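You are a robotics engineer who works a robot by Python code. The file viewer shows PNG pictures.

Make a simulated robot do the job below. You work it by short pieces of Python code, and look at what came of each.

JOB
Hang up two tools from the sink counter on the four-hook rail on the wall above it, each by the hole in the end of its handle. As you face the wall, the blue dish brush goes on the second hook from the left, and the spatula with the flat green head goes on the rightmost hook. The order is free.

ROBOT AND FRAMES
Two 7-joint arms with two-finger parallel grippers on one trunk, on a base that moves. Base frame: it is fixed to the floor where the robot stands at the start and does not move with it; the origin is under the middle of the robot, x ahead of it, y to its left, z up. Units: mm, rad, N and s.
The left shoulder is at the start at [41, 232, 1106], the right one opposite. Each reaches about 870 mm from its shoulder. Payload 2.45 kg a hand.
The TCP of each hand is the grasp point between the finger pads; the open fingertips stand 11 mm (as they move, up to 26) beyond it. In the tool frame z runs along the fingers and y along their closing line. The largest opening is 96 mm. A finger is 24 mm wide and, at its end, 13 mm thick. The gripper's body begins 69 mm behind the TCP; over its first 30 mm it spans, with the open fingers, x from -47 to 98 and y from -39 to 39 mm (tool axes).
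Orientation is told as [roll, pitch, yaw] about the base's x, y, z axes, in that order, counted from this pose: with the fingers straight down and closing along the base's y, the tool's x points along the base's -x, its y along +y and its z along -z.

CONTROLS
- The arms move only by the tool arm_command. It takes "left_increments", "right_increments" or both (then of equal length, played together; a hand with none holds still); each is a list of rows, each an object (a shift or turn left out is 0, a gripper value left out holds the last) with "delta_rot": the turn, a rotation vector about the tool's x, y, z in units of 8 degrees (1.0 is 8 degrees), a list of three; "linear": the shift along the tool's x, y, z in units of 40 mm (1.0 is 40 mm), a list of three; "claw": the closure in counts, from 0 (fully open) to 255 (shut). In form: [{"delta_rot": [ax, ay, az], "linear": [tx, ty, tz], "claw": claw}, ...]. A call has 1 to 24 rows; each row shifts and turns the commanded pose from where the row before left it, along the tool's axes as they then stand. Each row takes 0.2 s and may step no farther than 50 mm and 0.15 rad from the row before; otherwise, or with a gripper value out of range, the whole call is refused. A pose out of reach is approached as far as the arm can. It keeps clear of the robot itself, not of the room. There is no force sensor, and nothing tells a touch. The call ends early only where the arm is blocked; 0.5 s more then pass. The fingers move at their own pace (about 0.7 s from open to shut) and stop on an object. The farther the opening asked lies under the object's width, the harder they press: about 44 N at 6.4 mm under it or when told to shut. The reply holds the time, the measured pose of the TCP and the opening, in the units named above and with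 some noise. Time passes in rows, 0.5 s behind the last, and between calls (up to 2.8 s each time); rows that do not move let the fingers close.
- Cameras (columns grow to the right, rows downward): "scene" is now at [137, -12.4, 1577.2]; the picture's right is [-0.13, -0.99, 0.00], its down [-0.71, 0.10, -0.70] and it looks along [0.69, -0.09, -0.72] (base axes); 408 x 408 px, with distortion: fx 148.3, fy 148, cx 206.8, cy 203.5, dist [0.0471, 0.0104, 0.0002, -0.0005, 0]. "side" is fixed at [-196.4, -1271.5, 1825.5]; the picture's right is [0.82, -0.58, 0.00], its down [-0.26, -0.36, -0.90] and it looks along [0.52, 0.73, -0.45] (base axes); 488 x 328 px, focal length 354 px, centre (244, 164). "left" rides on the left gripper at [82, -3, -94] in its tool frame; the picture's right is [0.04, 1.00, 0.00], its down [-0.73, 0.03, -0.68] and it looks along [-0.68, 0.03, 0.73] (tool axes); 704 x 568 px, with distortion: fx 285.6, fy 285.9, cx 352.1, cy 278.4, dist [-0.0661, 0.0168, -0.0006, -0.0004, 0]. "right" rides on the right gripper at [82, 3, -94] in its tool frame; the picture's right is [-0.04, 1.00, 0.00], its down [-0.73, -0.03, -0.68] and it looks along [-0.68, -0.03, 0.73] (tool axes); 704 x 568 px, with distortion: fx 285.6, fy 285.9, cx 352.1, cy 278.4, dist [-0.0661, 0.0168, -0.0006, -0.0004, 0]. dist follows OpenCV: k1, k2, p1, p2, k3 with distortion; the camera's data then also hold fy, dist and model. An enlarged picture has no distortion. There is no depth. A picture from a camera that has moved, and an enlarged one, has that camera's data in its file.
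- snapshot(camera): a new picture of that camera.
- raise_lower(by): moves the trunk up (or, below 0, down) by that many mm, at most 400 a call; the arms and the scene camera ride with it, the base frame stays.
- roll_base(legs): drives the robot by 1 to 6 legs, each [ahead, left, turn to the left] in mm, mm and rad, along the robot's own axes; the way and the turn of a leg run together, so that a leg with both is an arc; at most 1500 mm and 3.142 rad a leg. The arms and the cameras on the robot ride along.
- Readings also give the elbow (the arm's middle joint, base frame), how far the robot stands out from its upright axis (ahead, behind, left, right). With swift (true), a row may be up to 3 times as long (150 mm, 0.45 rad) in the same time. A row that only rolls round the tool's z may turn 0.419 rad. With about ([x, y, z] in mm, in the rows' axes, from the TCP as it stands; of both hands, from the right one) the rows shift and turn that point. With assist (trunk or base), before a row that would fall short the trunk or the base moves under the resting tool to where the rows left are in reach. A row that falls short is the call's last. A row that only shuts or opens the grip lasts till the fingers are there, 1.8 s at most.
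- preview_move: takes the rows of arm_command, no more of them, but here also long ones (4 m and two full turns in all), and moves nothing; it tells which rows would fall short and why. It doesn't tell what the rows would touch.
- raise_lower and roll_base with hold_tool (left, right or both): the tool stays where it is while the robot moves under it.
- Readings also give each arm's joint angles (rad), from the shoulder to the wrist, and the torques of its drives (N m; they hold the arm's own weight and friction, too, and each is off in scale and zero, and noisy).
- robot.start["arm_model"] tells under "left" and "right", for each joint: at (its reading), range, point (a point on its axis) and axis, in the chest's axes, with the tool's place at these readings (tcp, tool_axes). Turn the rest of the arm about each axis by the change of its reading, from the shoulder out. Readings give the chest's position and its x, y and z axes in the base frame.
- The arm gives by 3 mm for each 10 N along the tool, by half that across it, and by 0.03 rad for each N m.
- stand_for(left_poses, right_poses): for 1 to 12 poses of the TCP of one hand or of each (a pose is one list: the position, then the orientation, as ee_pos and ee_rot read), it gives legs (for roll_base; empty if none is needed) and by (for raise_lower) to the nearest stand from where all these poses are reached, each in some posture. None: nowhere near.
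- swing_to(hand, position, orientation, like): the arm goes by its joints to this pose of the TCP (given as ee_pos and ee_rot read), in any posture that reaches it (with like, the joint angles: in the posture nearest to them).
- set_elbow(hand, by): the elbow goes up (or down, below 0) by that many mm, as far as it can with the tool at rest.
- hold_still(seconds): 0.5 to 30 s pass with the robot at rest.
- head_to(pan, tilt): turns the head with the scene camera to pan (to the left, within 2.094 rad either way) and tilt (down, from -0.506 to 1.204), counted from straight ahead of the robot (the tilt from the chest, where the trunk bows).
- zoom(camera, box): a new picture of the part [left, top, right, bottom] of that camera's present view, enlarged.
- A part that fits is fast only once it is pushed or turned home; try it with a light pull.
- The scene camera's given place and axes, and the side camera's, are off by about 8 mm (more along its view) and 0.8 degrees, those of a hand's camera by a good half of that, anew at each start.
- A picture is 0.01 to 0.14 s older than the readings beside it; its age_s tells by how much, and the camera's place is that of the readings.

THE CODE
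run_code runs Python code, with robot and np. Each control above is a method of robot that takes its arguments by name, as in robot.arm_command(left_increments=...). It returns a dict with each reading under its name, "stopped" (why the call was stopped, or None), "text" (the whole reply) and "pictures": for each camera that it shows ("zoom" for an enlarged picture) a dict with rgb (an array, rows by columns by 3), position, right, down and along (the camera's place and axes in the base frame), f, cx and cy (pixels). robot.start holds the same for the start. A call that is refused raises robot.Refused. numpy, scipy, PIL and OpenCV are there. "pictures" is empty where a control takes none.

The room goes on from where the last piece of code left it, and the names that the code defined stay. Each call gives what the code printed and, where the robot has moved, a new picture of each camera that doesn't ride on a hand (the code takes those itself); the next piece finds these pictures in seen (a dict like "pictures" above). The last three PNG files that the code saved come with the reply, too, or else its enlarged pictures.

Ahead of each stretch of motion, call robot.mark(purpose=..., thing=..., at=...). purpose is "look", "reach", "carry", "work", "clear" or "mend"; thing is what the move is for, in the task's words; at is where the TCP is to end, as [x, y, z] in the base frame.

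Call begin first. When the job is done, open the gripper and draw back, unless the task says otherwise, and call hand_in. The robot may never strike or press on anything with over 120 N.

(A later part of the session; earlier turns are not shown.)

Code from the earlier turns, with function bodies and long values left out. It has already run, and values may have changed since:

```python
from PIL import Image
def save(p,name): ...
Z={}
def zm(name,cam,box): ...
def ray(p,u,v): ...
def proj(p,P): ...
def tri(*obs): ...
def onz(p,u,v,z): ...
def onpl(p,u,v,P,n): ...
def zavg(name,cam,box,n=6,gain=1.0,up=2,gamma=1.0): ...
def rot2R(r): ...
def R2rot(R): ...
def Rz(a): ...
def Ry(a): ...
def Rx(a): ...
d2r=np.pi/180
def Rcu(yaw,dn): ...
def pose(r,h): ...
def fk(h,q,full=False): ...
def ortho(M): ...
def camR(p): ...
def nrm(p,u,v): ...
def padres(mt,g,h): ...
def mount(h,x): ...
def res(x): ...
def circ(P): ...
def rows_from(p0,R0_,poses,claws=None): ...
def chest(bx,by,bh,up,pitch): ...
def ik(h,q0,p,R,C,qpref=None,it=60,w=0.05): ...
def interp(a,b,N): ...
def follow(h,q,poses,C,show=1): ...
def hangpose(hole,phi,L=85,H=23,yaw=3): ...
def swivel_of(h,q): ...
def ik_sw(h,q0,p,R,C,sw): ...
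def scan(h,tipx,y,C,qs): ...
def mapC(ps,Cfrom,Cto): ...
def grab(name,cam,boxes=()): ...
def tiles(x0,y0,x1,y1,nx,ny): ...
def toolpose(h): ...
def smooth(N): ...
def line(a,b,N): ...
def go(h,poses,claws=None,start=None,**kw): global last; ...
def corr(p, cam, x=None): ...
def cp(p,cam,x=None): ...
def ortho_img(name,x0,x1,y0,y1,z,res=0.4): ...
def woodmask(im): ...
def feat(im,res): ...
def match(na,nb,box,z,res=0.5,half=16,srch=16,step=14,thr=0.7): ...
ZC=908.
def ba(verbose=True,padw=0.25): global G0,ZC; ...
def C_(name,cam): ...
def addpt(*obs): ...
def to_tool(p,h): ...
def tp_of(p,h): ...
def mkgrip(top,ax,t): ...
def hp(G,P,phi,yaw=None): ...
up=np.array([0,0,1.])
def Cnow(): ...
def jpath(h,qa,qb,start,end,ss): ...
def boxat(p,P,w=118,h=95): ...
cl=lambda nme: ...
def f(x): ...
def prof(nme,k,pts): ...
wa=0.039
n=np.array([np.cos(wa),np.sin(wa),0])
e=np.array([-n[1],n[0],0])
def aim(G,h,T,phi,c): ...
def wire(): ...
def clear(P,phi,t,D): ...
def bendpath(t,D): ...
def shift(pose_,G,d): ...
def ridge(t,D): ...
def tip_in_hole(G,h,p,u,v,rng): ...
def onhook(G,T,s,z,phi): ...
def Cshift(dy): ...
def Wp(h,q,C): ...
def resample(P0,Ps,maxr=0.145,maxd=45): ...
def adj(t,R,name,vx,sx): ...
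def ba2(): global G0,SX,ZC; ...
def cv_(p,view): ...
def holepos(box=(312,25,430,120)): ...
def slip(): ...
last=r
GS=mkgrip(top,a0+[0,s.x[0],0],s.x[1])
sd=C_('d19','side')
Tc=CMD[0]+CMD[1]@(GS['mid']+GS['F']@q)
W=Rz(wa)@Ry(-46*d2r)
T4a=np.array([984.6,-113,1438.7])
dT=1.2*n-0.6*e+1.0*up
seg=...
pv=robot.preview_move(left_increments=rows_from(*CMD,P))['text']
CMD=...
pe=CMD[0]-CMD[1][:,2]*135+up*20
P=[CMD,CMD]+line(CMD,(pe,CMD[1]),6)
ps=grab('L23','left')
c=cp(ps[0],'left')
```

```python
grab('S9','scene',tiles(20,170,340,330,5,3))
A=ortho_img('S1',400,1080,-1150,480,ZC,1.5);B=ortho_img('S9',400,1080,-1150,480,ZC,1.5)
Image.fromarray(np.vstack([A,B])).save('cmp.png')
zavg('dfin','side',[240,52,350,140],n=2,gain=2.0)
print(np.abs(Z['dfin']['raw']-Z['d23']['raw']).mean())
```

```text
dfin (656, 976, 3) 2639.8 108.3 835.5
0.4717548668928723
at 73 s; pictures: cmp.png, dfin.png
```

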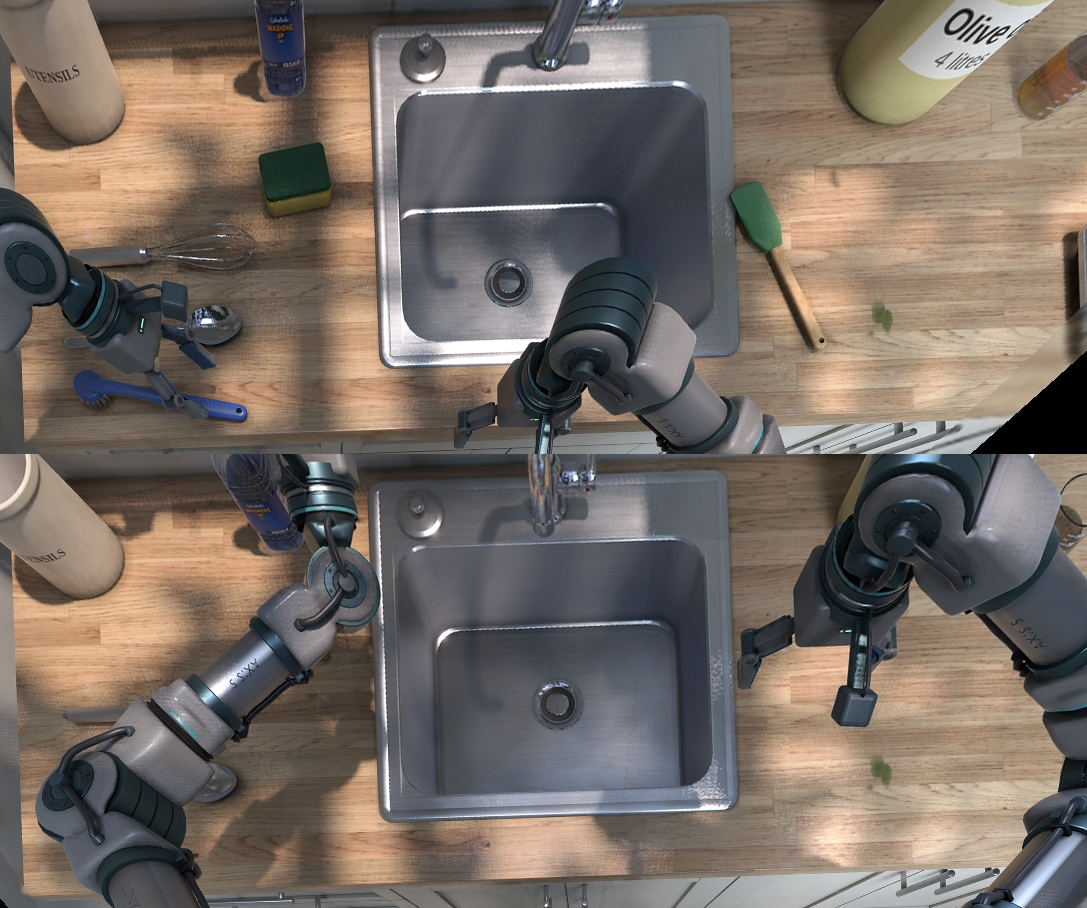

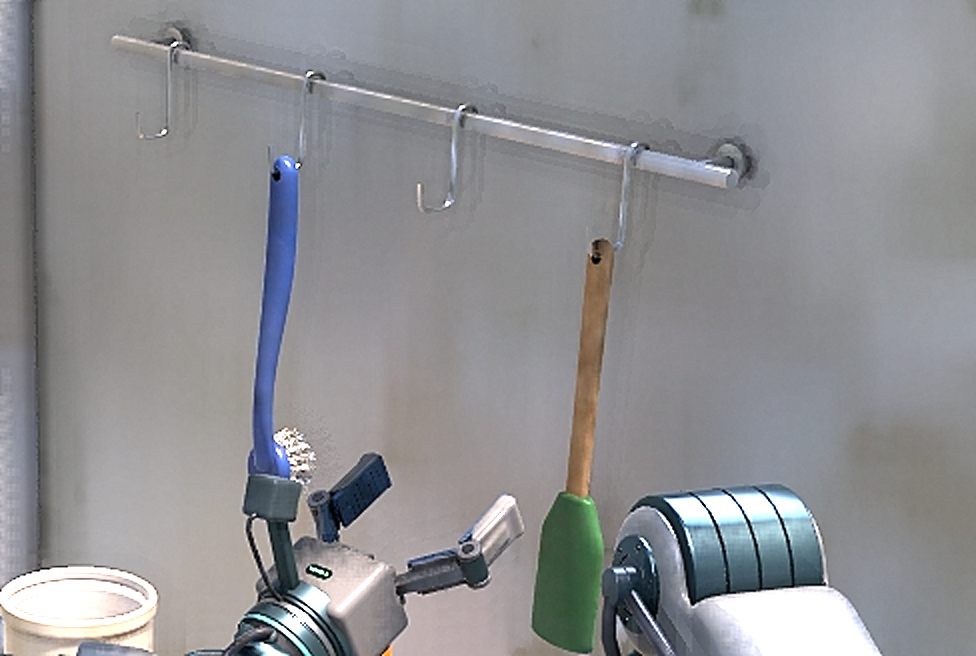

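Request:
hand_in()

```text
Handed in.
```

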